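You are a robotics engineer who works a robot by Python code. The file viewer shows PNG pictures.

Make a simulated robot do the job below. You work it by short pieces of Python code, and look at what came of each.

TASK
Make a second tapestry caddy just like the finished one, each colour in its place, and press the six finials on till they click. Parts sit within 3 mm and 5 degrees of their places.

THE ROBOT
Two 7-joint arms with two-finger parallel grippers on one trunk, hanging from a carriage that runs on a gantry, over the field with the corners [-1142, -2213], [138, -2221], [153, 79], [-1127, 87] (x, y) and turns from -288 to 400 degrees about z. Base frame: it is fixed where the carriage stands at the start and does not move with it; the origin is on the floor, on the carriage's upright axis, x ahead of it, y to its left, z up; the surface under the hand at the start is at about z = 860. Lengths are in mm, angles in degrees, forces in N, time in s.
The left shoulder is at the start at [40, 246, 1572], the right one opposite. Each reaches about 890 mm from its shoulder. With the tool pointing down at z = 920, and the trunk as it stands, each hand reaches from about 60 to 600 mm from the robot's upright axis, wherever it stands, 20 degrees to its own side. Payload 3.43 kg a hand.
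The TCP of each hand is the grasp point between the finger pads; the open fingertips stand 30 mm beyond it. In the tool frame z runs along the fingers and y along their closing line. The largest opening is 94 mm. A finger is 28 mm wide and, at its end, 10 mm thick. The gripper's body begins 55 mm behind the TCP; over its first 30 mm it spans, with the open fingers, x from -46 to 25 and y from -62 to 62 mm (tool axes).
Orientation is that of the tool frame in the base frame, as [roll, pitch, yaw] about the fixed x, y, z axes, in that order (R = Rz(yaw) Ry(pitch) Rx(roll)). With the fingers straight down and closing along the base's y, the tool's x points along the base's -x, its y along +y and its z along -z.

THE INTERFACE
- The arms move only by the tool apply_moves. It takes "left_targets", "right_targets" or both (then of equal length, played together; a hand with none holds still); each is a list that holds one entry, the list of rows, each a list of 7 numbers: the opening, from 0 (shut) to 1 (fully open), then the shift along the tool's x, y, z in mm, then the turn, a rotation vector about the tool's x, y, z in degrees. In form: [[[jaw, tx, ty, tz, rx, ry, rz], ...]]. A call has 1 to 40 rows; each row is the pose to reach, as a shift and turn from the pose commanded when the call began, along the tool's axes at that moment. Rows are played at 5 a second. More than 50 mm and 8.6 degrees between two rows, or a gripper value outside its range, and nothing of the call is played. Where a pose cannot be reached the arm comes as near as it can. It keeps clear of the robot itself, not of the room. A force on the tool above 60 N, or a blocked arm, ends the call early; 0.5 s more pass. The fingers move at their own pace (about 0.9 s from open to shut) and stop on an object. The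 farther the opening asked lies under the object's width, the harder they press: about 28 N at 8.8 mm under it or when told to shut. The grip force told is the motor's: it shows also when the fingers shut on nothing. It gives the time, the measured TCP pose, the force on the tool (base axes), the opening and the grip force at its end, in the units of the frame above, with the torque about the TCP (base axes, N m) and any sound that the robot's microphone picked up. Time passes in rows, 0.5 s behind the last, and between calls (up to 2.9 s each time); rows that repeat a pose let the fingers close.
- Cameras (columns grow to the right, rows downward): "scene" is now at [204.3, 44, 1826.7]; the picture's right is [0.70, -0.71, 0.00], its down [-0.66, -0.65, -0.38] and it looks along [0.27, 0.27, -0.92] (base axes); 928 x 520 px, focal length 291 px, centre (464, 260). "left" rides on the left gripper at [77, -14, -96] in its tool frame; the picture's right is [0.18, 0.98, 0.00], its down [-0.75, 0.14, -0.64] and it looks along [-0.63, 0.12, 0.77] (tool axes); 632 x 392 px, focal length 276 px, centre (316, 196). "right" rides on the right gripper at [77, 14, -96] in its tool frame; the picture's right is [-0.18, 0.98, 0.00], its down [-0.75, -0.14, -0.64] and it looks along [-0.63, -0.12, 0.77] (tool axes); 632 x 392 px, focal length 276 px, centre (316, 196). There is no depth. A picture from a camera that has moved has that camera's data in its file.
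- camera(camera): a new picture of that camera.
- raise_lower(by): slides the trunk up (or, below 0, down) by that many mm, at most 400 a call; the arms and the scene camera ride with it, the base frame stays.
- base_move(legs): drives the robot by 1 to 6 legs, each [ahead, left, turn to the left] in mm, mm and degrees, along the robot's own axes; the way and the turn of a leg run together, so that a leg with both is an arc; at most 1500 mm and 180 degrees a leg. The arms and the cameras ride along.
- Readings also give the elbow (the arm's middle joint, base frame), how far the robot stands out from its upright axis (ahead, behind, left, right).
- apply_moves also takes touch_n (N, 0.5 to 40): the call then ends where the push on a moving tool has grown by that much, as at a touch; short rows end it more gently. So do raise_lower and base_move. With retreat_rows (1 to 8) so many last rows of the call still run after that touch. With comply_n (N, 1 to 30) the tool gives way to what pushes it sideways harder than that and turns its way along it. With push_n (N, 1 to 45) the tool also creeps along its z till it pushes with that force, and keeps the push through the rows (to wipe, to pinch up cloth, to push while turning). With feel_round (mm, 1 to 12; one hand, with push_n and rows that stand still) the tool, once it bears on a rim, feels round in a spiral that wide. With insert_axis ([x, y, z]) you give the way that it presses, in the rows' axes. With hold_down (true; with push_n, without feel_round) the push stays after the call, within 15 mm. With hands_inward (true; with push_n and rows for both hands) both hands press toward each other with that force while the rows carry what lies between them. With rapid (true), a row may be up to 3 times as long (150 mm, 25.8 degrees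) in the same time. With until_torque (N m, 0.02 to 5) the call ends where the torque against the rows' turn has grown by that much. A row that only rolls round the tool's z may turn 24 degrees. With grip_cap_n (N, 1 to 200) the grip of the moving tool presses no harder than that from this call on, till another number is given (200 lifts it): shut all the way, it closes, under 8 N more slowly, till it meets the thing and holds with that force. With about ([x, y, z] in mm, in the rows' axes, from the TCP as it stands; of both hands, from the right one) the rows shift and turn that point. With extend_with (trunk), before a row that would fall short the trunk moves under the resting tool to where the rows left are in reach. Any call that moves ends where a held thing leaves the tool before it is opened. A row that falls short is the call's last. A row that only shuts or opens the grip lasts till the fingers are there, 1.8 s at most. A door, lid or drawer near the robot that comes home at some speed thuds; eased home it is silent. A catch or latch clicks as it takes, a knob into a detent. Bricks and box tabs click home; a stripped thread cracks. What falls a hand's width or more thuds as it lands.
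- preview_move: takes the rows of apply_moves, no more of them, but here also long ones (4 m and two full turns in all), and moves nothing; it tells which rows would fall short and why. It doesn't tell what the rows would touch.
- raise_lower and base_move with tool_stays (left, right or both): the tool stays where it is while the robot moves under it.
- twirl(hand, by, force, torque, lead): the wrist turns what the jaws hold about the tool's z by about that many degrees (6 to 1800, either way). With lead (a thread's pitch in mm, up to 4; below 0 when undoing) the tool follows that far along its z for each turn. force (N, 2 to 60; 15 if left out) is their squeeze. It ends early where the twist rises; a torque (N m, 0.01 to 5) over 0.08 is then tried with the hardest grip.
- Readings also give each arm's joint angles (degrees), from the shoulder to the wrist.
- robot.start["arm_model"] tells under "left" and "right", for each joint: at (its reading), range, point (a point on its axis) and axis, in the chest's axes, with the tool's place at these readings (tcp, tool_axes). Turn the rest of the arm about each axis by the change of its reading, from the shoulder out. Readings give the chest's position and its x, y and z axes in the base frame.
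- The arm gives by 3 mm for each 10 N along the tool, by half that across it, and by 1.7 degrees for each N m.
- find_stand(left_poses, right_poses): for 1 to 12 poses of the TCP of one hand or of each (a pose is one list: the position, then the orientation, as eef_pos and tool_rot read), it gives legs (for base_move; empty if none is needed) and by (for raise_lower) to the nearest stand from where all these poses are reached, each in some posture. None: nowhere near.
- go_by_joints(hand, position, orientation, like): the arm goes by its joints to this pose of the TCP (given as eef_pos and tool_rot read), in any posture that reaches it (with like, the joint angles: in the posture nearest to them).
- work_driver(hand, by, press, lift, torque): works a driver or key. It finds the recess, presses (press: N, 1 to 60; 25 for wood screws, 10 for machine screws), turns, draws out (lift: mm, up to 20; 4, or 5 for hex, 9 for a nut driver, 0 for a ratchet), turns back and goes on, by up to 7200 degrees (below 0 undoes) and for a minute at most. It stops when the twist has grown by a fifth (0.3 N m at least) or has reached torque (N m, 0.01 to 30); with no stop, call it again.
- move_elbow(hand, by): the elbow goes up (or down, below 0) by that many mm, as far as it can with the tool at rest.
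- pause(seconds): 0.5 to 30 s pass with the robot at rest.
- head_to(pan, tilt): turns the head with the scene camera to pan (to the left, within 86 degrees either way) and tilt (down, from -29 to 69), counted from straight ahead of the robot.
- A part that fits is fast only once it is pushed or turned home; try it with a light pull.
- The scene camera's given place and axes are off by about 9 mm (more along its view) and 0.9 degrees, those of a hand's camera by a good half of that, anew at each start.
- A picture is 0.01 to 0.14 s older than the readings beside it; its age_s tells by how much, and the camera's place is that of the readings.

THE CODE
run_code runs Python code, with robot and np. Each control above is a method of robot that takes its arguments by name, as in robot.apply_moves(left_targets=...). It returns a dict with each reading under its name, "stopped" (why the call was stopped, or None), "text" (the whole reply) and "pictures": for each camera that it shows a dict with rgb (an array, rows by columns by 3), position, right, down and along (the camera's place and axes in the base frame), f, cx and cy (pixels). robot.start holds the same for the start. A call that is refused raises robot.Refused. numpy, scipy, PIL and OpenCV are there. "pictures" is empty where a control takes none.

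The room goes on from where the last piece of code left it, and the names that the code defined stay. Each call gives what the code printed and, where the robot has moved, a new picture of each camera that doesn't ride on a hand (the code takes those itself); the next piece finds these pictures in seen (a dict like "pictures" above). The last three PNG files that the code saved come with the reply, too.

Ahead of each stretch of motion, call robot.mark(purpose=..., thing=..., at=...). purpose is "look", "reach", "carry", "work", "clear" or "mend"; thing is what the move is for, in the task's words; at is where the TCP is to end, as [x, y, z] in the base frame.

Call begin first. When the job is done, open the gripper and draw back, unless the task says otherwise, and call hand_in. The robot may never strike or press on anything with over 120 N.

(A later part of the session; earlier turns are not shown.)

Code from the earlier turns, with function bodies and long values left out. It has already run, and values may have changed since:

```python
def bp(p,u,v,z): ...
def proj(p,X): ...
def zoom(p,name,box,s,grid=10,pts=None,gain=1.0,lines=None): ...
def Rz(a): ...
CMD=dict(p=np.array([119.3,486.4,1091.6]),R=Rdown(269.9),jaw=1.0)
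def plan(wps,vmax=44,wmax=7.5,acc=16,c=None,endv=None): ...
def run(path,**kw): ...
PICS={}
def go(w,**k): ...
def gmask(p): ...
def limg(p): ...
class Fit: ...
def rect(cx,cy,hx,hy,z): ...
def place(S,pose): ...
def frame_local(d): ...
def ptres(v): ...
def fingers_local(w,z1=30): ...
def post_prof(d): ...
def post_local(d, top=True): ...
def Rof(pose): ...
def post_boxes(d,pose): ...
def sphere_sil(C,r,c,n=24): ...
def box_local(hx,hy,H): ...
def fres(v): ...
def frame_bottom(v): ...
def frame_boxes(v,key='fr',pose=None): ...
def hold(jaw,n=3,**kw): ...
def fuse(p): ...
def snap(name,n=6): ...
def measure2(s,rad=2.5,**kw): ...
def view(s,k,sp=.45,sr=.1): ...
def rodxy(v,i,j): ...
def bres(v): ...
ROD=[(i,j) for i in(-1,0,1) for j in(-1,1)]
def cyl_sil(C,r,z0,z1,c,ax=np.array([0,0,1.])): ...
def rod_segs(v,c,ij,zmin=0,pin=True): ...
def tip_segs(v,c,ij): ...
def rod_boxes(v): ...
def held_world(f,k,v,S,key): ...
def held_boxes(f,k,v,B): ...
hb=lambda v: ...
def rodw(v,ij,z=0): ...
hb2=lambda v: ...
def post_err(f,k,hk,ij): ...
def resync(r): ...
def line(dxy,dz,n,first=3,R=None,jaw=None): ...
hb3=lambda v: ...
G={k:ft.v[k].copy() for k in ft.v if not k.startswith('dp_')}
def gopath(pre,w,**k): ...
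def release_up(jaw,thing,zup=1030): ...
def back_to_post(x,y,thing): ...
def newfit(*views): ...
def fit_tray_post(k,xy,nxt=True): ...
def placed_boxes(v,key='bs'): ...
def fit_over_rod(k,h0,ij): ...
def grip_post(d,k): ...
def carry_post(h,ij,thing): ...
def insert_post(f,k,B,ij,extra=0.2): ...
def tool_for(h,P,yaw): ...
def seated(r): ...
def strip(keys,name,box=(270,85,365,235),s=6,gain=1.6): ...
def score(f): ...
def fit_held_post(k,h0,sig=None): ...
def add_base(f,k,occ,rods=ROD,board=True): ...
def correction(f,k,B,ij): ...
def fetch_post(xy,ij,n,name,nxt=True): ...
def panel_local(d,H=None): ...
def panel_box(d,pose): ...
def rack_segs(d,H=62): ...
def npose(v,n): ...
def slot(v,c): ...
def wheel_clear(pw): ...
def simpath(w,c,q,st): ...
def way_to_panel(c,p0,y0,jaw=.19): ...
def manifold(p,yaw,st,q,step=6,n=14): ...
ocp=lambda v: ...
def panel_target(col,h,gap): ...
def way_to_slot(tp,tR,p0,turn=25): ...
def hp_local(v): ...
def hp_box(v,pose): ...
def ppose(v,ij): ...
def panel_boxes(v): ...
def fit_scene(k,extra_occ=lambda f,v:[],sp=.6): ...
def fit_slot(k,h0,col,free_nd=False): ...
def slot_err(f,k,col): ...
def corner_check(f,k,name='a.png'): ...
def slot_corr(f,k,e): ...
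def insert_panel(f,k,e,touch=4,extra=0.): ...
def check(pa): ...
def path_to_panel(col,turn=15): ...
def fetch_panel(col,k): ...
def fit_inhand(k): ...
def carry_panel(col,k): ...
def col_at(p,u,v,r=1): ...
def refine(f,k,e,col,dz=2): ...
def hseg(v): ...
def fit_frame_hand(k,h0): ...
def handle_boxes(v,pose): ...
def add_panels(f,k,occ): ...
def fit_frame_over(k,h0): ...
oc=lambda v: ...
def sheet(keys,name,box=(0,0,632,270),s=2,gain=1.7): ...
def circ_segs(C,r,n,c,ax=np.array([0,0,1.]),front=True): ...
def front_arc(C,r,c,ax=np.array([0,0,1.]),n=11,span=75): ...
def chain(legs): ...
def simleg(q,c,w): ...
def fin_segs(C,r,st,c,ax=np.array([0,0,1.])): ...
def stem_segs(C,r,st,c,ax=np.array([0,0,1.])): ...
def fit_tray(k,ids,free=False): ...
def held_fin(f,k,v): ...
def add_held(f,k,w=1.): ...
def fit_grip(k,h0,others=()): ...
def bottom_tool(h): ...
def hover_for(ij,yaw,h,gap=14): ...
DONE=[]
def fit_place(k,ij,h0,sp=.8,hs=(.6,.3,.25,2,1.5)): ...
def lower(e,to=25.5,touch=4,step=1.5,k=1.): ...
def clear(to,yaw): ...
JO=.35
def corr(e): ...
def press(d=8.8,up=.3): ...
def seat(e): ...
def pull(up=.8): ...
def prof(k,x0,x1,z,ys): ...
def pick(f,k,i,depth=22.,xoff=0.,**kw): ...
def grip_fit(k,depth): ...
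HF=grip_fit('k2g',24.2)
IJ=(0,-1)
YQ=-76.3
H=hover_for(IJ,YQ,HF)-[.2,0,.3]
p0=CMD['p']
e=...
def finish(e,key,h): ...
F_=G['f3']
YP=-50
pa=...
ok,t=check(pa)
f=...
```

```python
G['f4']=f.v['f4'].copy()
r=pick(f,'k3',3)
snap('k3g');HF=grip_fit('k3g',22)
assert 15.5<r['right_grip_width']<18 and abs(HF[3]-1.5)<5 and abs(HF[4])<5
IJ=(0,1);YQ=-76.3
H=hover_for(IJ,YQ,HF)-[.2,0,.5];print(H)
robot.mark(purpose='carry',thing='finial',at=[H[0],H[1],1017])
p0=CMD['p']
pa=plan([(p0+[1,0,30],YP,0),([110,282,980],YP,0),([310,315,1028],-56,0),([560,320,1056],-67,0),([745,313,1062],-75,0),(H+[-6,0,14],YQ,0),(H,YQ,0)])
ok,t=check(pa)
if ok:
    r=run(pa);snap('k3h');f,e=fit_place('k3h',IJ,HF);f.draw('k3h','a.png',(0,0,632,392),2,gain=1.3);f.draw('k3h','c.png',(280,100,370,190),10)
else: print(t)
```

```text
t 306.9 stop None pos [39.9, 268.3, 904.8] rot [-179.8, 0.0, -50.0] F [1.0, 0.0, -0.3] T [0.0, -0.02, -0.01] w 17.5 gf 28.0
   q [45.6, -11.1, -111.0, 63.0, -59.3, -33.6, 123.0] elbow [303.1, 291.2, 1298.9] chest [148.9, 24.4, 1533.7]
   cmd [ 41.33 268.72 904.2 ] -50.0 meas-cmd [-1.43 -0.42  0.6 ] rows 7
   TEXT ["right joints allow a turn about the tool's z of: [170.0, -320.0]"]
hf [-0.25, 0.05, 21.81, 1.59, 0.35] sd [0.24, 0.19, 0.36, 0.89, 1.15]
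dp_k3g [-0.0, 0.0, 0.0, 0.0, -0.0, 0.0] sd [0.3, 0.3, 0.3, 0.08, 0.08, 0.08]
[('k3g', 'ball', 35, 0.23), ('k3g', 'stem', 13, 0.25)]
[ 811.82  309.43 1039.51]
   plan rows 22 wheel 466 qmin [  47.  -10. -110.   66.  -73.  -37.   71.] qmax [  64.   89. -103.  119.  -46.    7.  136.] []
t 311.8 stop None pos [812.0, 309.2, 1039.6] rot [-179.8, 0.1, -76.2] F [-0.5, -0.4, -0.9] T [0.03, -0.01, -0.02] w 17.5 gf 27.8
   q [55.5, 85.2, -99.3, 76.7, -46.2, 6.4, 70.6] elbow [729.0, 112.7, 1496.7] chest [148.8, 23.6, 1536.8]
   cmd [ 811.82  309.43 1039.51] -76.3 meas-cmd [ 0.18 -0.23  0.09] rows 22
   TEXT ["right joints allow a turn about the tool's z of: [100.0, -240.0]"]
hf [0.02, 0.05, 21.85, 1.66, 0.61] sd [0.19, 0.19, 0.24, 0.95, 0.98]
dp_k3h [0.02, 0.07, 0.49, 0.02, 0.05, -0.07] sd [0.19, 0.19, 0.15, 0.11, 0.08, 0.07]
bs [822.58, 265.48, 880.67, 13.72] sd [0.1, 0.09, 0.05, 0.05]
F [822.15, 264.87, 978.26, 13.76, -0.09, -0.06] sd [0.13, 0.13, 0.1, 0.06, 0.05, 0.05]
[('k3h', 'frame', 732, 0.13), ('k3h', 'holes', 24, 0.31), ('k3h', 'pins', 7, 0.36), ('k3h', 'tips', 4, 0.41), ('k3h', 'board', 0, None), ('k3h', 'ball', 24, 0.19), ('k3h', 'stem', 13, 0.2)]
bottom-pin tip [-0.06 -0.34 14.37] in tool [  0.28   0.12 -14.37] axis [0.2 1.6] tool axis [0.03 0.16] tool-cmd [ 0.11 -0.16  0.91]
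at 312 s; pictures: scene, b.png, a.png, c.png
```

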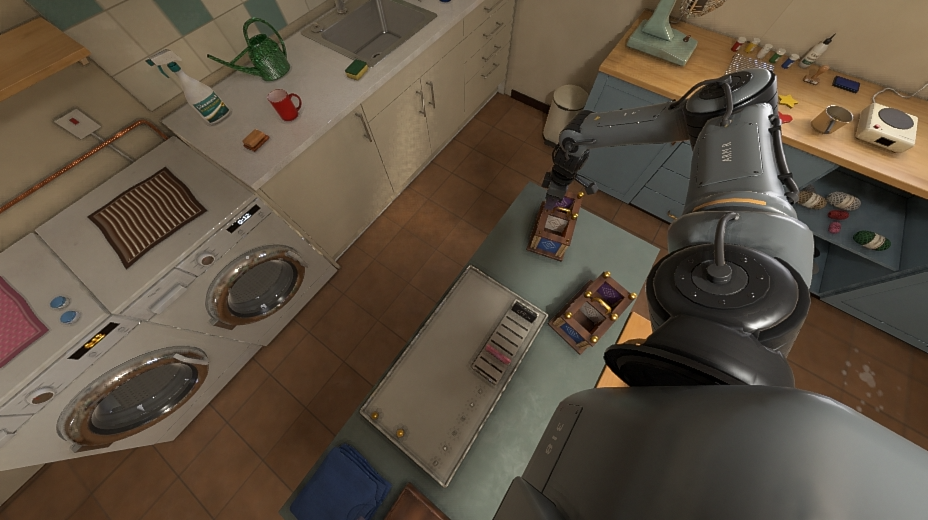

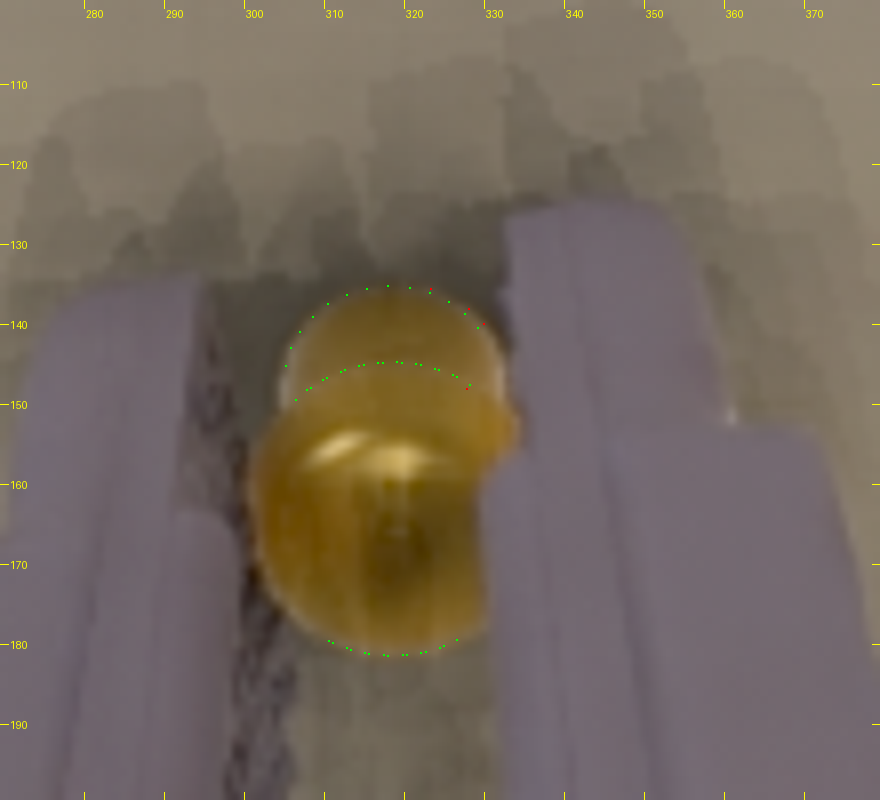

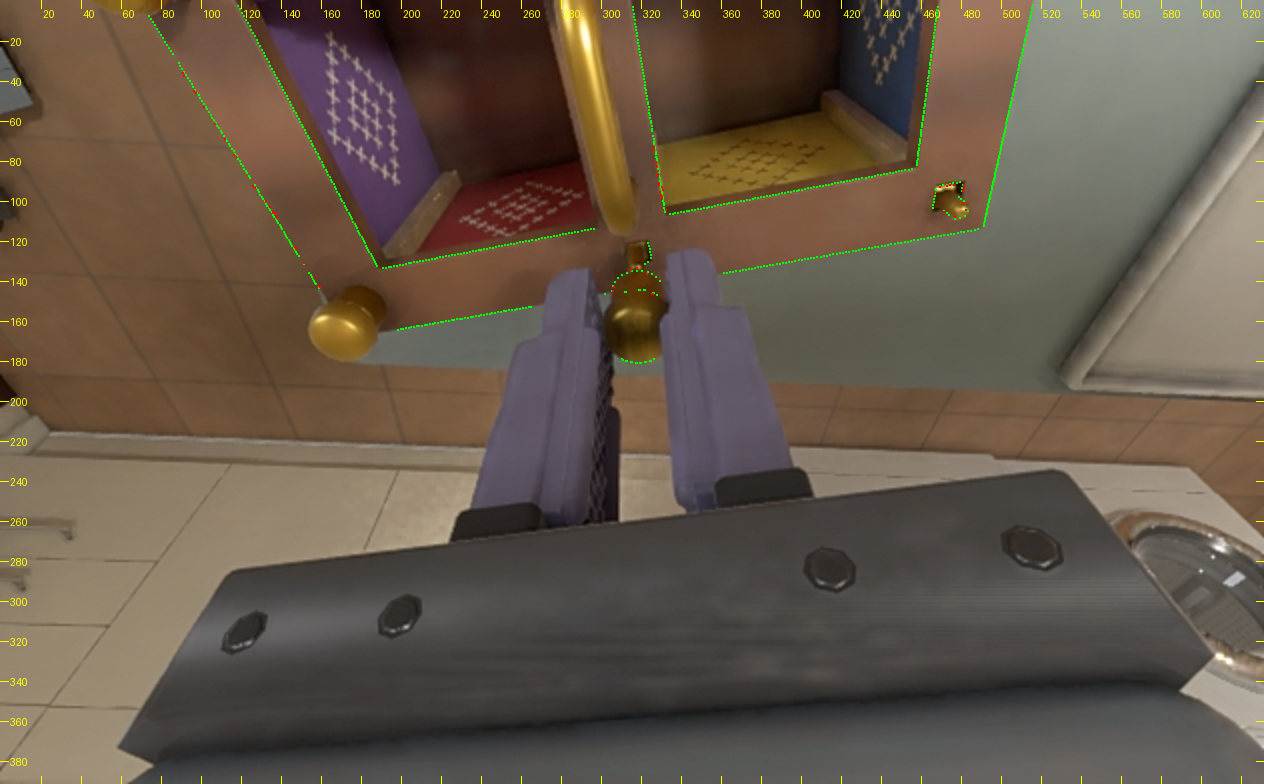

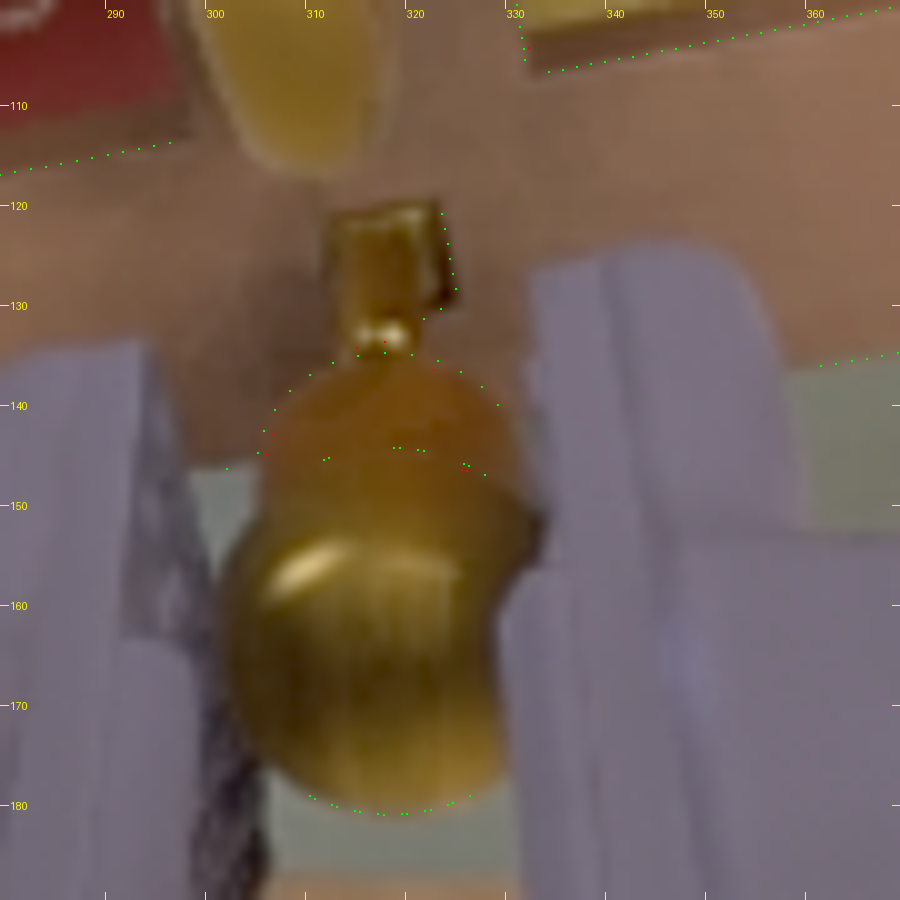

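```python
r=finish(e,'k3p',f.v['hf'])
```

```text
t 314.9 stop stopped in row 12 (right hand): the force on the tool changed by as much as was asked; the commanded pose now lies on the row's line, as far along as the tool got pos [812.7, 308.1, 1015.9] rot [-179.8, 0.1, -76.2] F [0.0, -0.1, -0.5] T [-0.03, -0.01, 0.0] w 17.5 gf 28.2
   q [52.8, 82.1, -100.2, 73.2, -42.8, 7.4, 71.2] elbow [724.4, 122.0, 1484.0] chest [148.8, 23.6, 1536.8]
   cmd [ 812.09  309.51 1014.14] -76.3 meas-cmd [ 0.61 -1.41  1.76] rows 12
   TEXT ["right joints allow a turn about the tool's z of: [100.0, -250.0]", 'heard: snap', "stopped in row 12 (right hand): the force on the tool changed by as much as was asked; the commanded pose now lies on the row's line, as far along as the tool got"]
   went down 23.7 of gap 14.4 +10
on the pin by 9.3
t 315.5 stop None pos [812.6, 308.1, 1015.9] rot [-179.8, 0.0, -76.2] F [2.6, 0.4, -6.6] T [-0.01, -0.01, 0.03] w 17.5 gf 28.0
   q [52.8, 82.1, -100.2, 73.2, -42.9, 7.3, 71.2] elbow [724.4, 122.0, 1484.0] chest [148.8, 23.5, 1536.7]
   cmd [ 812.09  309.51 1016.78] -76.3 meas-cmd [ 0.51 -1.41 -0.88] rows 3
   TEXT ["right joints allow a turn about the tool's z of: [100.0, -250.0]"]
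   mean F [2.58, -0.26, -6.37]
hf [0.02, 0.03, 21.87, 2.12, 1.08] sd [0.19, 0.19, 0.23, 1.16, 1.05]
dp_k3p [0.12, -0.12, -0.11, -0.01, 0.04, -0.08] sd [0.17, 0.16, 0.13, 0.1, 0.07, 0.07]
bs [822.59, 265.48, 880.67, 13.72] sd [0.1, 0.09, 0.05, 0.05]
F [822.14, 264.88, 978.27, 13.76, -0.08, -0.06] sd [0.14, 0.13, 0.1, 0.06, 0.05, 0.05]
[('k3p', 'frame', 780, 0.14), ('k3p', 'holes', 19, 0.48), ('k3p', 'pins', 8, 0.2), ('k3p', 'tips', 3, 0.65), ('k3p', 'board', 0, None), ('k3p', 'ball', 28, 0.22), ('k3p', 'stem', 10, 0.2)]
bottom-pin tip [ 0.19 -0.62 -9.78] in tool [ 0.66 -0.01  9.78] axis [0.4 2.2] tool axis [0.13 0.12] tool-cmd [ 0.09 -0.34 -0.48]
SNAPPED True
at 316 s; pictures: scene, b.png
```

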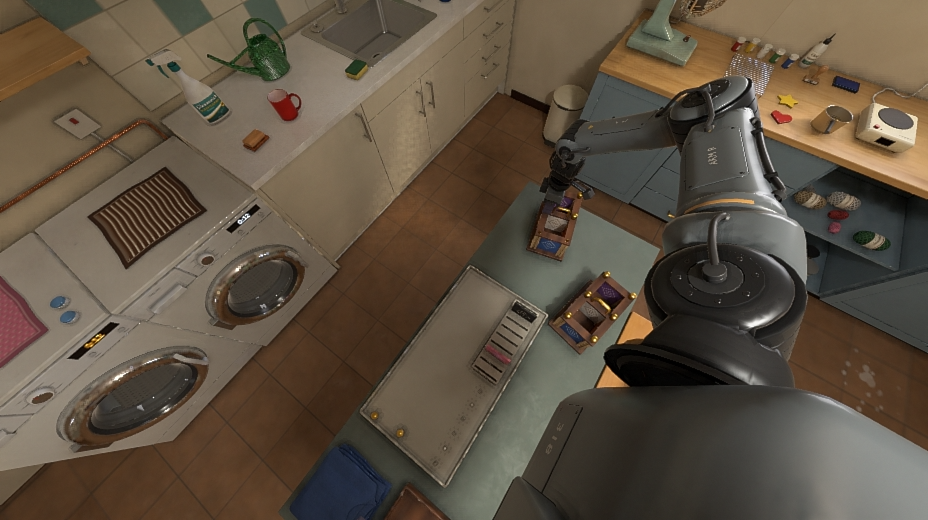

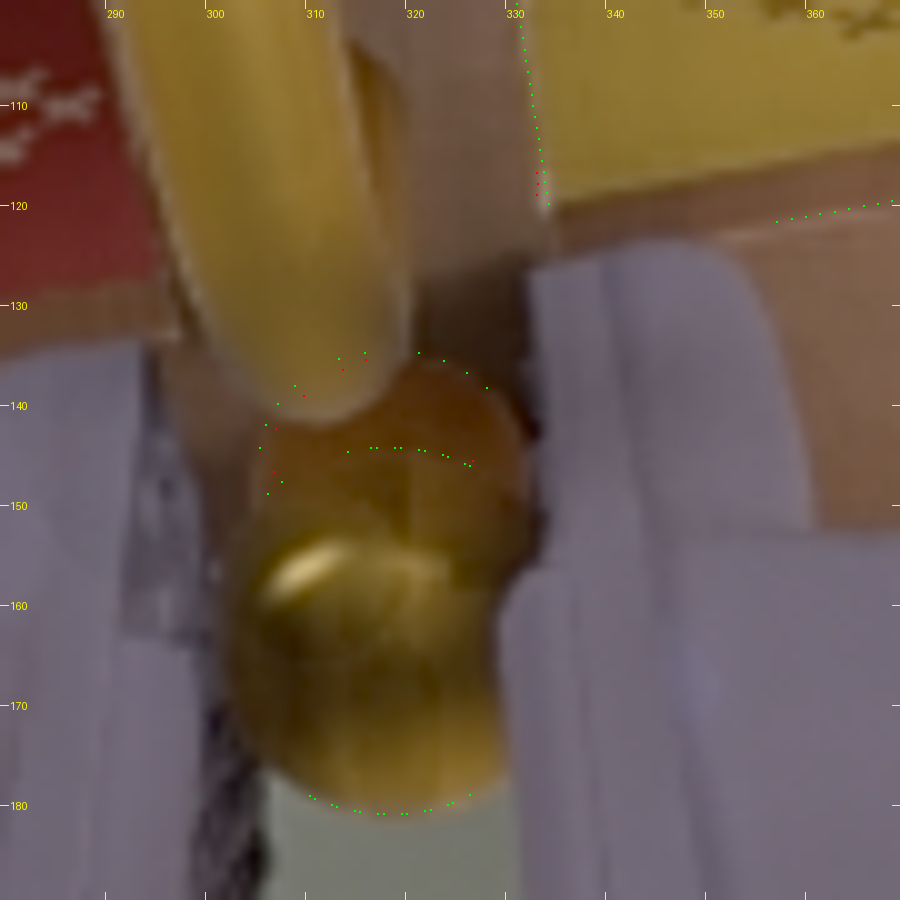

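```python
DONE.append(IJ);CMD['p'][2]=1017.2
r=clear([800,309,1056],-75)
F_=G['f4'];YP=-15
robot.mark(purpose='reach',thing='finial',at=[*F_,905])
pa=plan([([720,312,1055],-67,JO),([540,322,1046],-50,JO),([290,325,1010],-29,JO),([75,312,970],-17,JO),([F_[0]+3,F_[1],948],YP,JO),([*F_,928],YP,JO)])
ok,t=check(pa)
if ok:
    r=run(pa);snap('k4');f=fit_tray('k4',[4,5]);f.draw('k4','a.png',(0,0,632,392),2,gain=1.3)
else: print(t)
```

```text
t 317.7 stop None pos [800.8, 308.6, 1057.1] rot [-180.0, 0.2, -75.0] F [-0.6, -0.9, -0.2] T [0.02, 0.01, 0.02] w 33.2 gf 0.0
   q [55.8, 87.5, -96.9, 81.2, -48.9, 4.4, 70.4] elbow [729.9, 97.9, 1508.9] chest [148.8, 23.7, 1536.8]
   cmd [ 800.  309. 1056.] -75.0 meas-cmd [ 0.8 -0.4  1.1] rows 5
   TEXT ["right joints allow a turn about the tool's z of: [100.0, -240.0]"]
   plan rows 22 wheel 470 qmin [  48.  -16. -106.   55.  -73.  -36.   71.] qmax [ 56.  89. -97. 117. -50.   3. 100.] []
t 322.5 stop None pos [9.7, 306.6, 928.1] rot [-179.8, -0.1, -15.1] F [-0.4, -0.2, -0.5] T [-0.01, -0.01, 0.01] w 33.2 gf 0.1
   q [46.8, -15.8, -105.3, 54.5, -62.5, -32.2, 83.0] elbow [272.0, 289.3, 1315.5] chest [148.9, 23.7, 1536.6]
   cmd [  9.9  307.59 928.  ] -15.0 meas-cmd [-0.2  -0.99  0.1 ] rows 22
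   TEXT ["right joints allow a turn about the tool's z of: [120.0, -270.0]"]
f4 [9.38, 307.88] sd [0.34, 0.32]
f5 [0.76, 394.33] sd [0.39, 0.47]
dp_k4 [0.01, -0.0, -0.15, 0.0, 0.0, -0.0] sd [0.3, 0.3, 0.28, 0.08, 0.08, 0.08]
[('k4', 'f4', 63, 0.25), ('k4', 'f4s', 15, 0.17), ('k4', 'f5', 18, 0.28), ('k4', 'f5s', 9, 0.29)]
4 in tool [-0.7  -0.68 45.69]
5 in tool [-31.42 -81.96  45.88]
tool [  9.8  306.93 928.14] cmd [  9.9  307.59 928.  ] axis [ 0.  0. -1.]
at 322 s; pictures: scene, a.png
```

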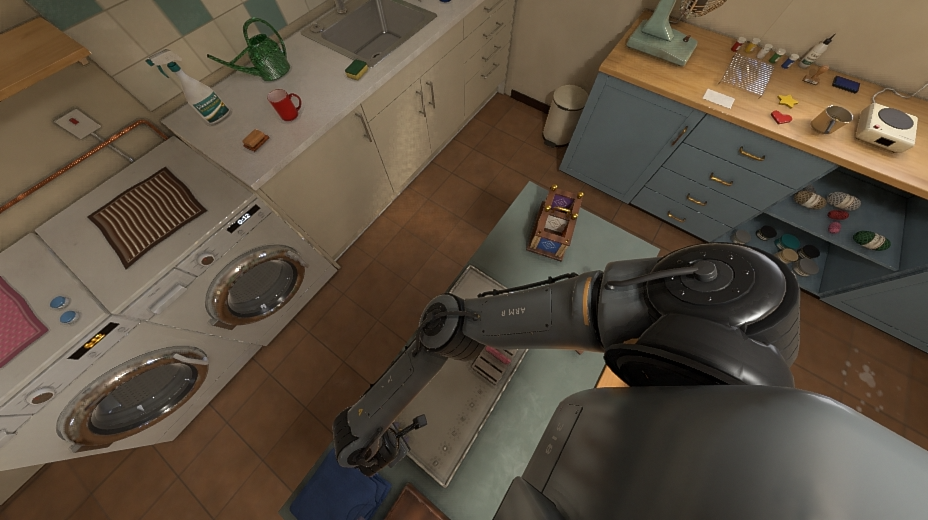

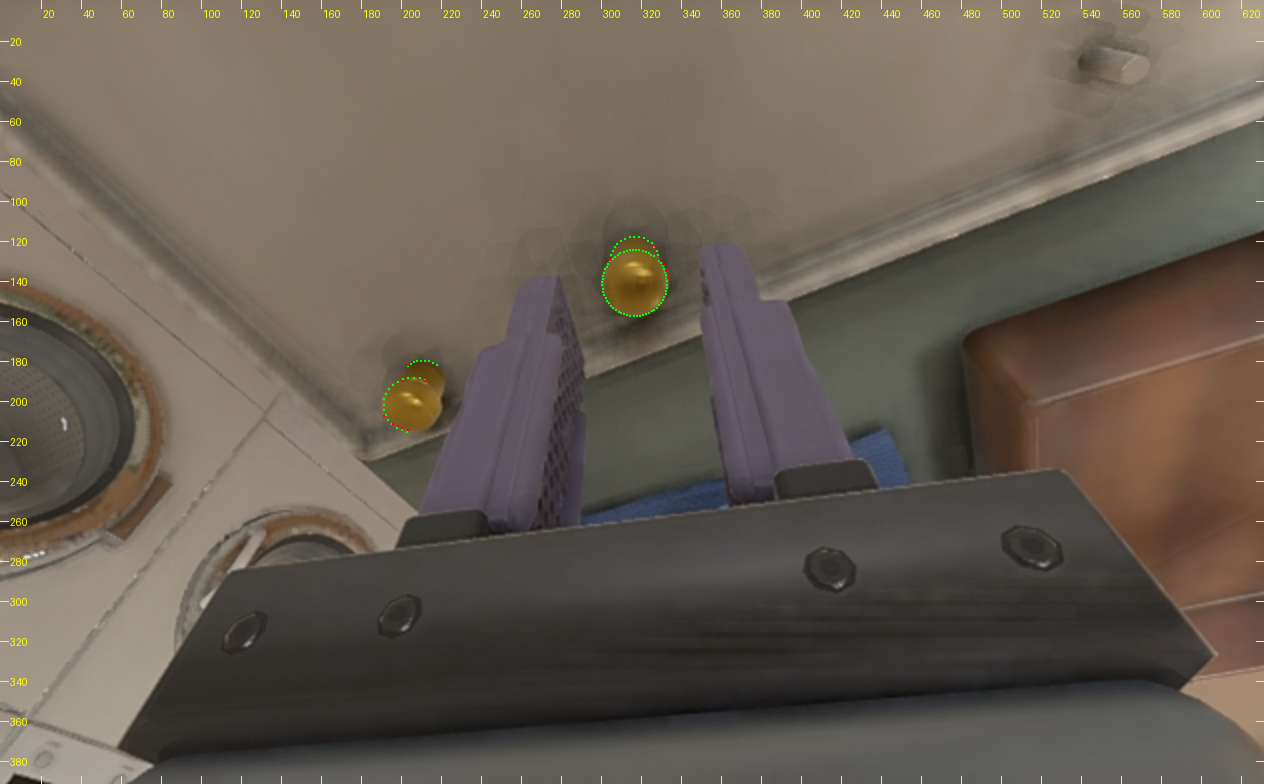

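```python
c=f.cam('k4')
print('left rim outer',[bp(c,u,v,872).round(1) for u,v in [(300,186),(420,142),(560,87),(200,225)]])
print('far rim outer',[bp(c,u,v,872).round(1) for u,v in [(0,69),(100,156),(160,214)]])
G['f5']=f.v['f5'].copy()
r=pick(f,'k4',4,depth=23)
snap('k4g');HF=grip_fit('k4g',23)
assert 15.5<r['right_grip_width']<18 and abs(HF[3]-1.5)<5 and abs(HF[4])<5
IJ=(-1,-1);YQ=-25
H=hover_for(IJ,YQ,HF)-[.2,0,.5];print(H)
robot.mark(purpose='carry',thing='finial',at=[H[0],H[1],1018])
p0=CMD['p']
pa=plan([(p0+[1,0,30],YP,0),([80,312,980],YP,0),([300,318,1026],-18,0),([540,275,1052],-22,0),([690,216,1060],-24,0),(H+[-6,1,13],YQ,0),(H,YQ,0)])
ok,t=check(pa)
if ok:
    r=run(pa);snap('k4h');f,e=fit_place('k4h',IJ,HF);f.draw('k4h','a.png',(0,0,632,392),2,gain=1.3);f.draw('k4h','c.png',(280,100,370,190),10)
else: print(t)
```

```text
left rim outer [array([-21.5, 335.5, 872. ]), array([-23.6, 253.8, 872. ]), array([-23.2, 179.1, 872. ]), array([-21.4, 423.1, 872. ])]
far rim outer [array([112.4, 439. , 872. ]), array([ 54.7, 438.3, 872. ]), array([  0.8, 442.1, 872. ])]
t 324.5 stop None pos [10.0, 305.9, 905.4] rot [-179.8, 0.0, -15.1] F [0.3, 0.5, -0.5] T [-0.01, -0.01, -0.02] w 17.0 gf 27.6
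   q [44.7, -17.6, -107.0, 48.4, -58.5, -30.6, 78.8] elbow [267.2, 276.7, 1306.0] chest [148.8, 23.7, 1536.6]
   cmd [  9.4  308.22 905.36] -15.0 meas-cmd [ 0.6  -2.32  0.04] rows 7
   TEXT ["right joints allow a turn about the tool's z of: [100.0, -50.0]"]
hf [0.84, 0.18, 22.91, 1.87, 0.19] sd [0.24, 0.21, 0.37, 0.81, 1.17]
dp_k4g [0.0, 0.0, 0.0, 0.0, 0.0, 0.0] sd [0.3, 0.3, 0.3, 0.08, 0.08, 0.08]
[('k4g', 'ball', 33, 0.32), ('k4g', 'stem', 12, 0.13)]
[ 744.48  201.2  1040.61]
   plan rows 22 wheel 467 qmin [  46.  -16. -106.   52.  -76.  -37.   25.] qmax [ 57. 101. -99. 122. -35.  -4.  97.] []
t 329.4 stop None pos [745.9, 201.2, 1042.1] rot [180.0, -0.3, -24.8] F [0.2, -0.5, 0.1] T [0.01, 0.02, 0.03] w 17.0 gf 27.9
   q [53.7, 99.4, -108.4, 101.9, -35.7, -4.3, 24.0] elbow [737.3, 35.9, 1542.3] chest [148.7, 24.0, 1533.2]
   cmd [ 744.48  201.2  1040.61] -25.0 meas-cmd [1.42 0.   1.49] rows 22
   TEXT ["right joints allow a turn about the tool's z of: [150.0, -200.0]"]
hf [0.92, 0.18, 22.96, 1.08, 0.37] sd [0.17, 0.17, 0.23, 0.88, 0.89]
dp_k4h [-0.1, -0.14, 0.05, 0.01, -0.03, 0.01] sd [0.23, 0.2, 0.3, 0.09, 0.1, 0.09]
bs [822.59, 265.48, 880.67, 13.72] sd [0.1, 0.1, 0.05, 0.05]
F [822.14, 264.88, 978.27, 13.73, -0.09, -0.04] sd [0.15, 0.14, 0.1, 0.07, 0.05, 0.05]
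[('k4h', 'frame', 603, 0.08), ('k4h', 'holes', 12, 0.51), ('k4h', 'pins', 2, 1.11), ('k4h', 'tips', 0, None), ('k4h', 'board', 92, 0.3), ('k4h', 'ball', 32, 0.21), ('k4h', 'stem', 12, 0.25)]
bottom-pin tip [ 0.2  -0.17 14.51] in tool [  0.3    0.07 -14.5 ] axis [-1.   0.9] tool axis [ 0.14 -0.06] tool-cmd [ 0.44 -0.15  1.06]
at 329 s; pictures: scene, b.png, a.png, c.png
```

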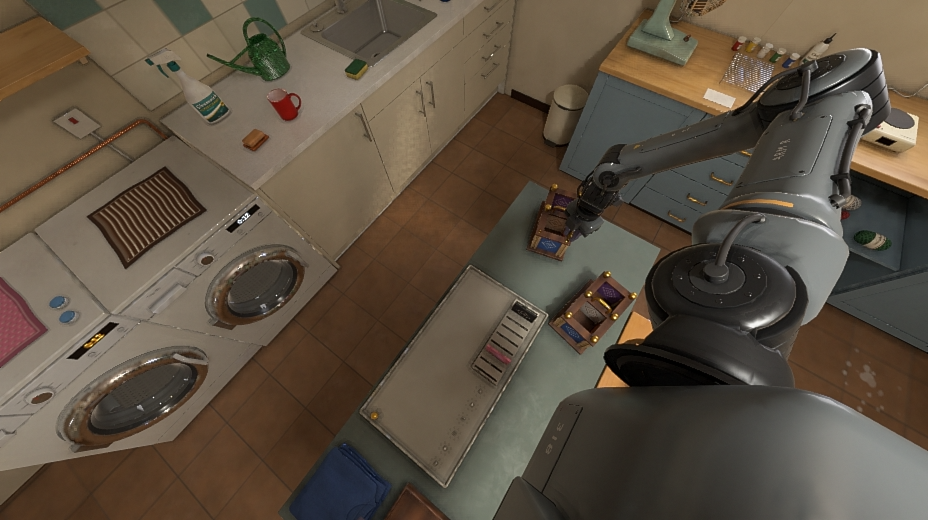

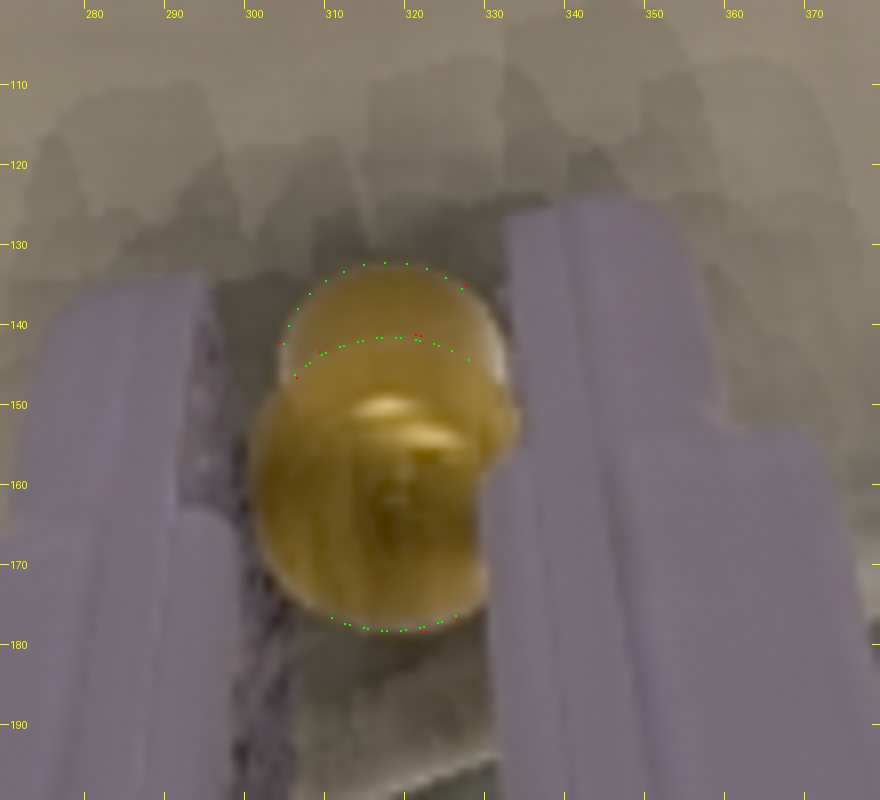

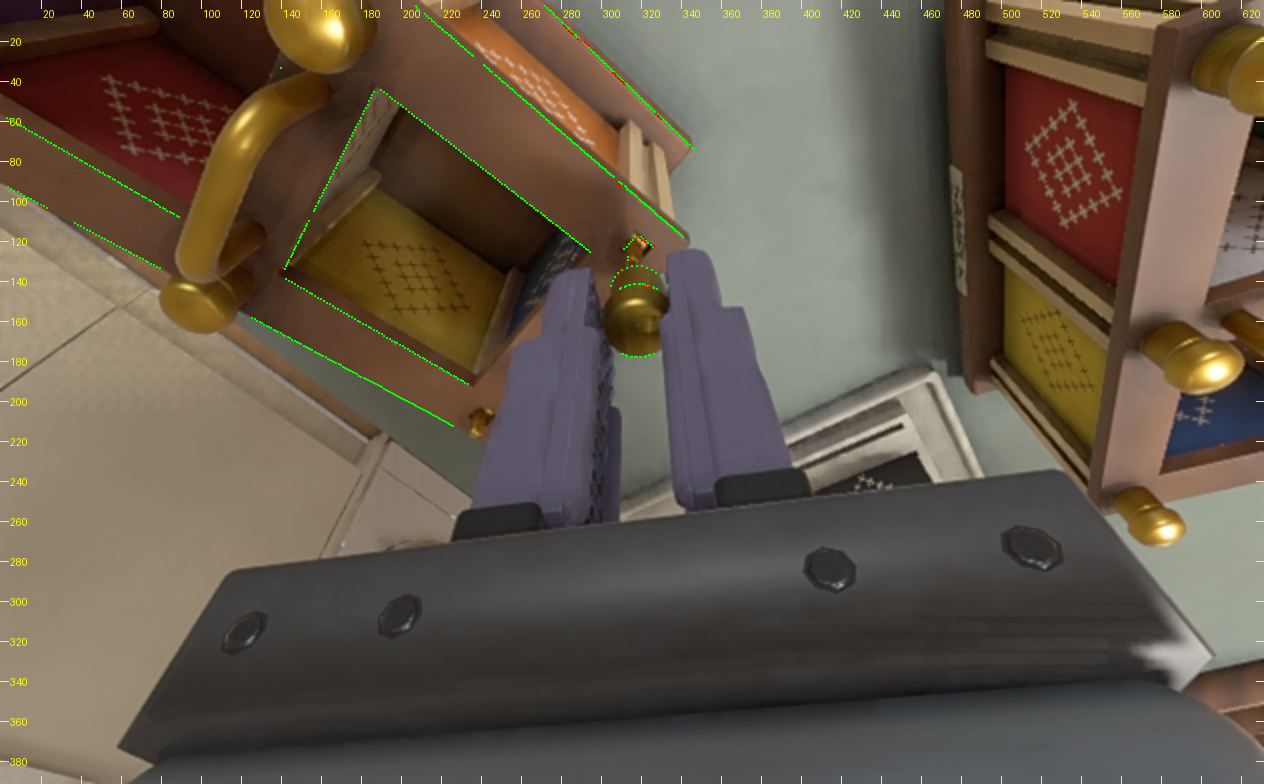

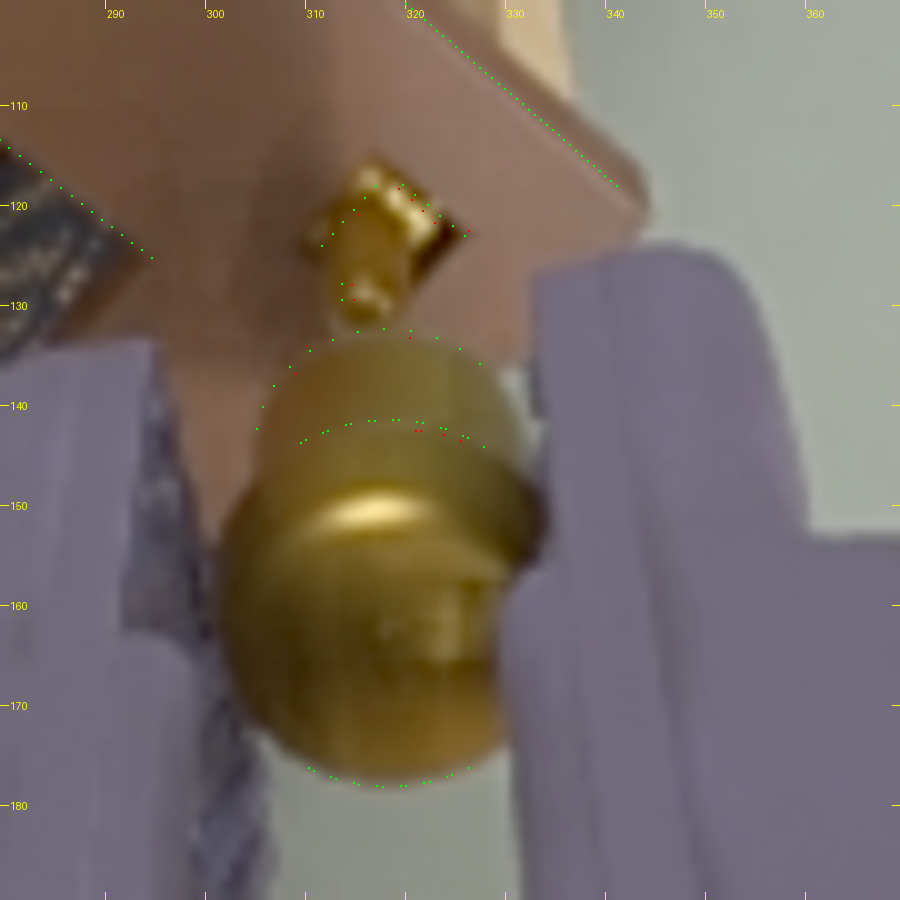

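```python
def overlay(f,k,name,box,sc):
    c=f.cam(k);v=f.v
    S=list(place(frame_local(v['fd']),v['F']))
    for r_ in ROD:
        if r_ not in DONE: S+=[np.array(a) for a in cyl_sil(rodw(v,r_,0),v['bd'][2],98,105.6,c)]+list(tip_segs(v,c,r_))
    zoom(PICS[k],name,box,sc,gain=1.5,lines=[proj(c,s_) for s_ in S])
overlay(f,'k4h','a.png',(120,20,360,230),5)
best=[]
ax=Rz(13.7)[:,0]
for d in (-1.5,-.7,0,.7,1.5):
    g,_=f,None
    import copy
    g=copy.copy(f);g.v={k:a.copy() for k,a in f.v.items()};g.items=[dict(it) for it in f.items]
    g.v['dp_k4h'][:3]+=ax*d
    g.run((1.5,1.3));print(d,g.v['dp_k4h'].round(2));g.report([],True)
```

```text
-1.5 [-1.17 -0.45  0.06  0.01  0.    0.04]
dp_k4h [-1.17, -0.45, 0.06, 0.01, 0.0, 0.04] sd [0.24, 0.2, 0.3, 0.09, 0.1, 0.09]
hf [0.93, 0.18, 22.96, 1.07, 0.37] sd [0.17, 0.17, 0.23, 0.88, 0.89]
bs [822.6, 265.5, 880.67, 13.71] sd [0.1, 0.1, 0.05, 0.05]
F [822.16, 264.87, 978.27, 13.72, -0.09, -0.04] sd [0.14, 0.14, 0.1, 0.07, 0.05, 0.05]
[('k4h', 'frame', 589, 0.09), ('k4h', 'holes', 14, 0.49), ('k4h', 'pins', 1, 0.44), ('k4h', 'tips', 0, None), ('k4h', 'board', 98, 0.31), ('k4h', 'ball', 32, 0.21), ('k4h', 'stem', 12, 0.26)]
-0.7 [-0.13 -0.17  0.12  0.   -0.03  0.01]
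dp_k4h [-0.13, -0.17, 0.12, 0.0, -0.03, 0.01] sd [0.23, 0.2, 0.3, 0.09, 0.1, 0.09]
hf [0.93, 0.18, 22.96, 1.07, 0.37] sd [0.17, 0.17, 0.23, 0.88, 0.89]
bs [822.59, 265.49, 880.67, 13.71] sd [0.1, 0.1, 0.05, 0.05]
F [822.13, 264.87, 978.27, 13.73, -0.08, -0.04] sd [0.15, 0.14, 0.1, 0.07, 0.05, 0.05]
[('k4h', 'frame', 604, 0.09), ('k4h', 'holes', 14, 0.54), ('k4h', 'pins', 0, None), ('k4h', 'tips', 0, None), ('k4h', 'board', 99, 0.34), ('k4h', 'ball', 32, 0.21), ('k4h', 'stem', 12, 0.26)]
0 [-0.1  -0.14  0.06  0.01 -0.03  0.01]
dp_k4h [-0.1, -0.14, 0.06, 0.01, -0.03, 0.01] sd [0.23, 0.2, 0.3, 0.09, 0.1, 0.09]
hf [0.93, 0.18, 22.96, 1.07, 0.37] sd [0.17, 0.17, 0.23, 0.88, 0.89]
bs [822.59, 265.48, 880.67, 13.71] sd [0.1, 0.1, 0.05, 0.05]
F [822.14, 264.88, 978.27, 13.73, -0.09, -0.04] sd [0.15, 0.14, 0.1, 0.07, 0.05, 0.05]
[('k4h', 'frame', 601, 0.08), ('k4h', 'holes', 12, 0.5), ('k4h', 'pins', 2, 1.12), ('k4h', 'tips', 0, None), ('k4h', 'board', 93, 0.3), ('k4h', 'ball', 32, 0.21), ('k4h', 'stem', 12, 0.26)]
0.7 [ 0.74  0.06  0.05  0.01 -0.04  0.01]
dp_k4h [0.74, 0.06, 0.05, 0.01, -0.04, 0.01] sd [0.23, 0.19, 0.3, 0.09, 0.1, 0.09]
hf [0.93, 0.18, 22.96, 1.07, 0.37] sd [0.17, 0.17, 0.23, 0.88, 0.89]
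bs [822.59, 265.49, 880.67, 13.71] sd [0.1, 0.1, 0.05, 0.05]
F [822.1, 264.86, 978.27, 13.73, -0.08, -0.05] sd [0.14, 0.14, 0.1, 0.07, 0.05, 0.05]
[('k4h', 'frame', 572, 0.08), ('k4h', 'holes', 12, 0.57), ('k4h', 'pins', 1, 0.04), ('k4h', 'tips', 0, None), ('k4h', 'board', 94, 0.33), ('k4h', 'ball', 32, 0.21), ('k4h', 'stem', 12, 0.26)]
1.5 [ 0.83  0.07  0.11  0.   -0.05 -0.01]
dp_k4h [0.83, 0.07, 0.11, 0.0, -0.05, -0.01] sd [0.24, 0.19, 0.3, 0.09, 0.1, 0.09]
hf [0.93, 0.18, 22.96, 1.07, 0.37] sd [0.17, 0.17, 0.23, 0.88, 0.89]
bs [822.59, 265.49, 880.67, 13.71] sd [0.1, 0.1, 0.05, 0.05]
F [822.09, 264.85, 978.27, 13.73, -0.08, -0.04] sd [0.14, 0.14, 0.1, 0.07, 0.05, 0.05]
[('k4h', 'frame', 584, 0.09), ('k4h', 'holes', 10, 0.5), ('k4h', 'pins', 1, 0.08), ('k4h', 'tips', 0, None), ('k4h', 'board', 93, 0.31), ('k4h', 'ball', 32, 0.21), ('k4h', 'stem', 12, 0.26)]
at 329 s; pictures: a.png
```

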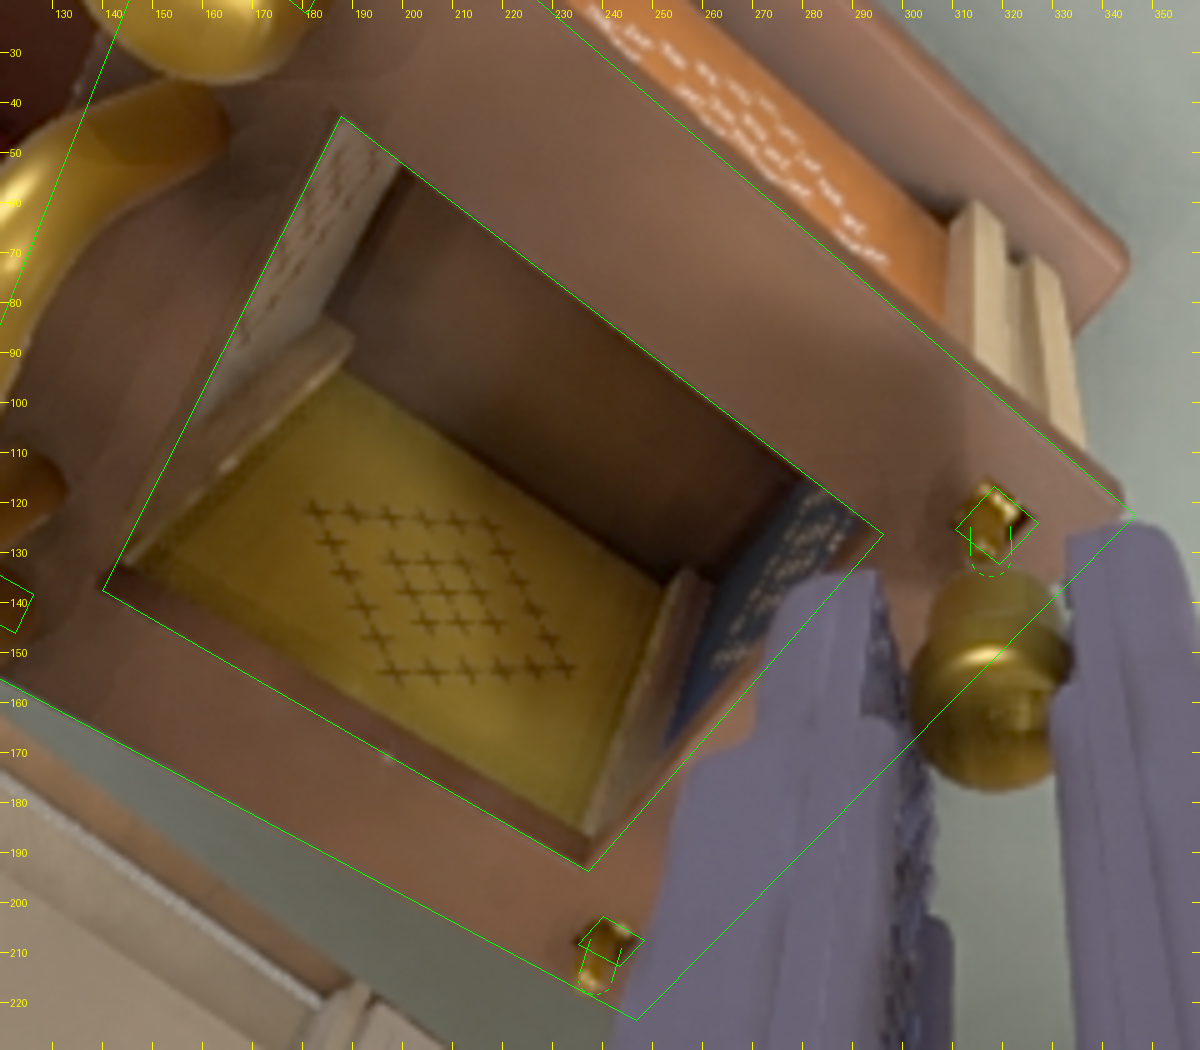

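```python
g=copy.copy(f);g.v={k:a.copy() for k,a in f.v.items()};g.items=[dict(it) for it in f.items]
g.v['dp_k4h'][:3]+=-ax*1.3
overlay(g,'k4h','a.png',(275,95,360,160),14);overlay(g,'k4h','b.png',(200,160,270,230),12)
C,a_=held_fin(g,'k4h',g.v);e=C-a_*15.5-rodw(g.v,IJ,G['bd'][3]);print(e,CMD['R'].T@e)
```

```text
[-1.06 -0.48 14.51] [ -0.76   0.88 -14.51]
at 329 s; pictures: a.png, b.png
```

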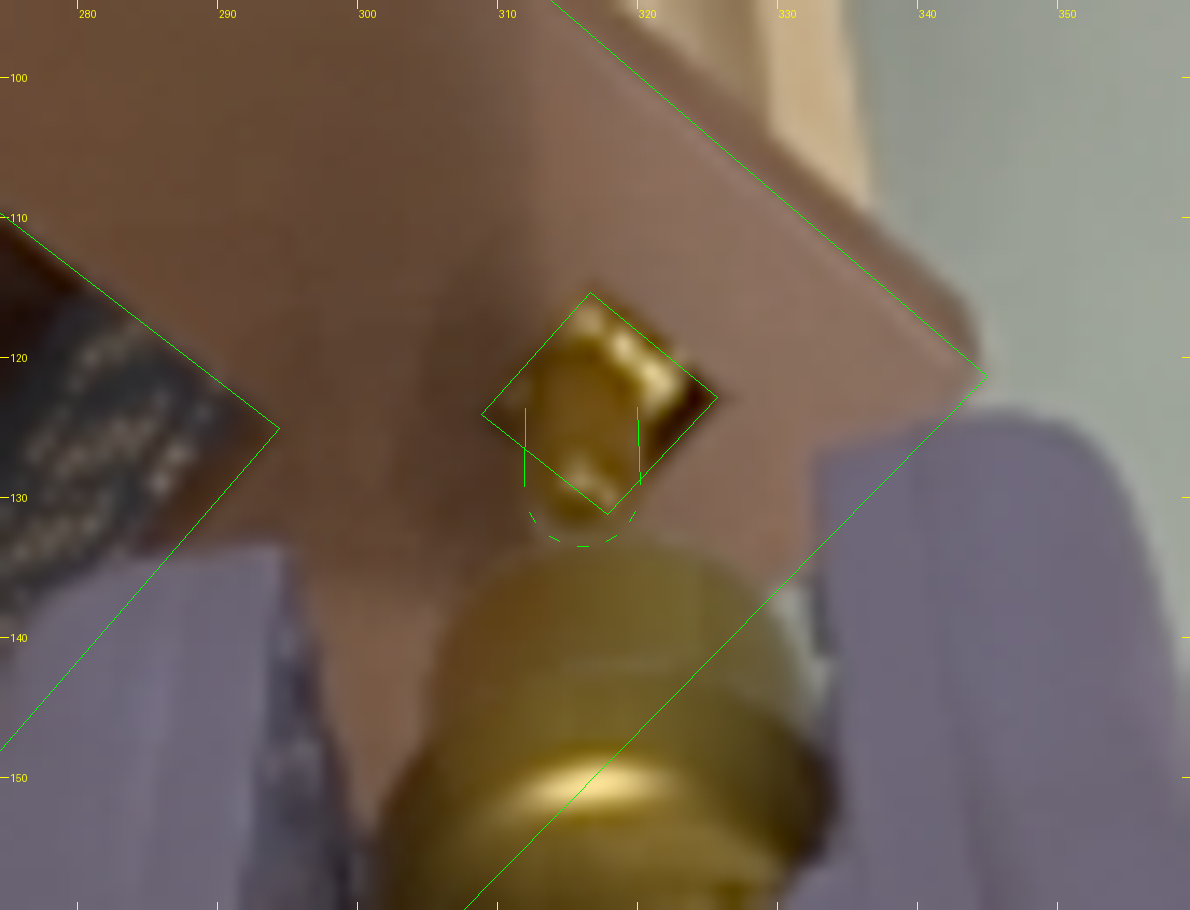

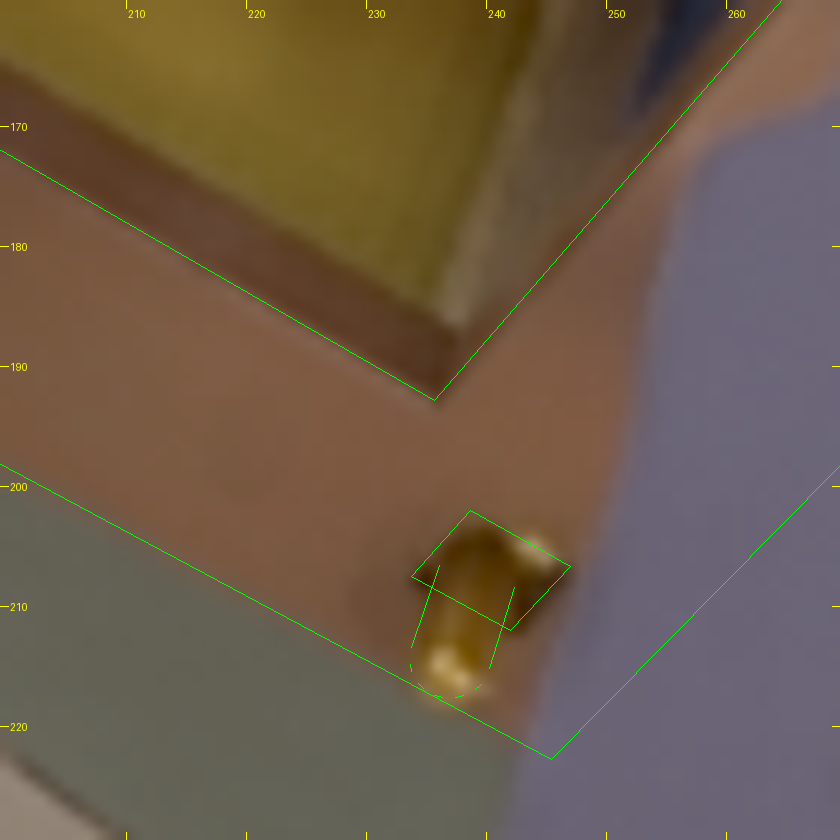

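```python
e=np.array([-.85,-.45,14.5])
r=finish(e,'k4p',f.v['hf'])
```

```text
t 332.4 stop stopped in row 12 (right hand): the force on the tool changed by as much as was asked; the commanded pose now lies on the row's line, as far along as the tool got pos [746.8, 201.6, 1018.1] rot [-179.9, -0.3, -24.8] F [0.8, -0.1, -0.8] T [0.01, 0.0, 0.02] w 17.0 gf 28.3
   q [51.9, 95.8, -110.4, 98.6, -31.7, -3.9, 24.6] elbow [737.5, 52.5, 1529.5] chest [148.7, 24.0, 1533.2]
   cmd [ 745.67  201.66 1015.11] -25.0 meas-cmd [ 1.13 -0.06  2.99] rows 12
   TEXT ["right joints allow a turn about the tool's z of: [150.0, -190.0]", 'heard: snap', "stopped in row 12 (right hand): the force on the tool changed by as much as was asked; the commanded pose now lies on the row's line, as far along as the tool got"]
   went down 24.0 of gap 14.5 +10
on the pin by 9.5
t 333.0 stop None pos [746.7, 201.7, 1018.1] rot [180.0, -0.2, -24.8] F [2.1, -1.1, -3.0] T [0.0, -0.04, 0.04] w 17.0 gf 28.1
   q [52.0, 95.8, -110.4, 98.6, -31.8, -4.0, 24.7] elbow [737.5, 52.5, 1529.5] chest [148.8, 23.9, 1533.2]
   cmd [ 745.67  201.66 1017.46] -25.0 meas-cmd [1.03 0.04 0.64] rows 3
   TEXT ["right joints allow a turn about the tool's z of: [150.0, -190.0]"]
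   mean F [1.6, -0.8, -3.31]
hf [0.81, 0.27, 22.99, 2.65, 0.25] sd [0.16, 0.16, 0.23, 0.83, 1.01]
dp_k4p [0.92, -0.47, -0.02, 0.01, -0.06, 0.01] sd [0.21, 0.19, 0.31, 0.1, 0.1, 0.09]
bs [822.59, 265.49, 880.67, 13.71] sd [0.1, 0.1, 0.05, 0.05]
F [822.09, 264.88, 978.27, 13.71, -0.08, -0.04] sd [0.15, 0.14, 0.1, 0.07, 0.05, 0.05]
[('k4p', 'frame', 580, 0.11), ('k4p', 'holes', 0, None), ('k4p', 'pins', 0, None), ('k4p', 'tips', 0, None), ('k4p', 'board', 110, 0.4), ('k4p', 'ball', 35, 0.11), ('k4p', 'stem', 12, 0.23)]
bottom-pin tip [ 2.27 -0.25 -9.2 ] in tool [ 2.13 -0.72  9.21] axis [-2.5  1.4] tool axis [ 0.23 -0.07] tool-cmd [ 1.02 -0.5   0.52]
SNAPPED True
at 333 s; pictures: scene, b.png
```

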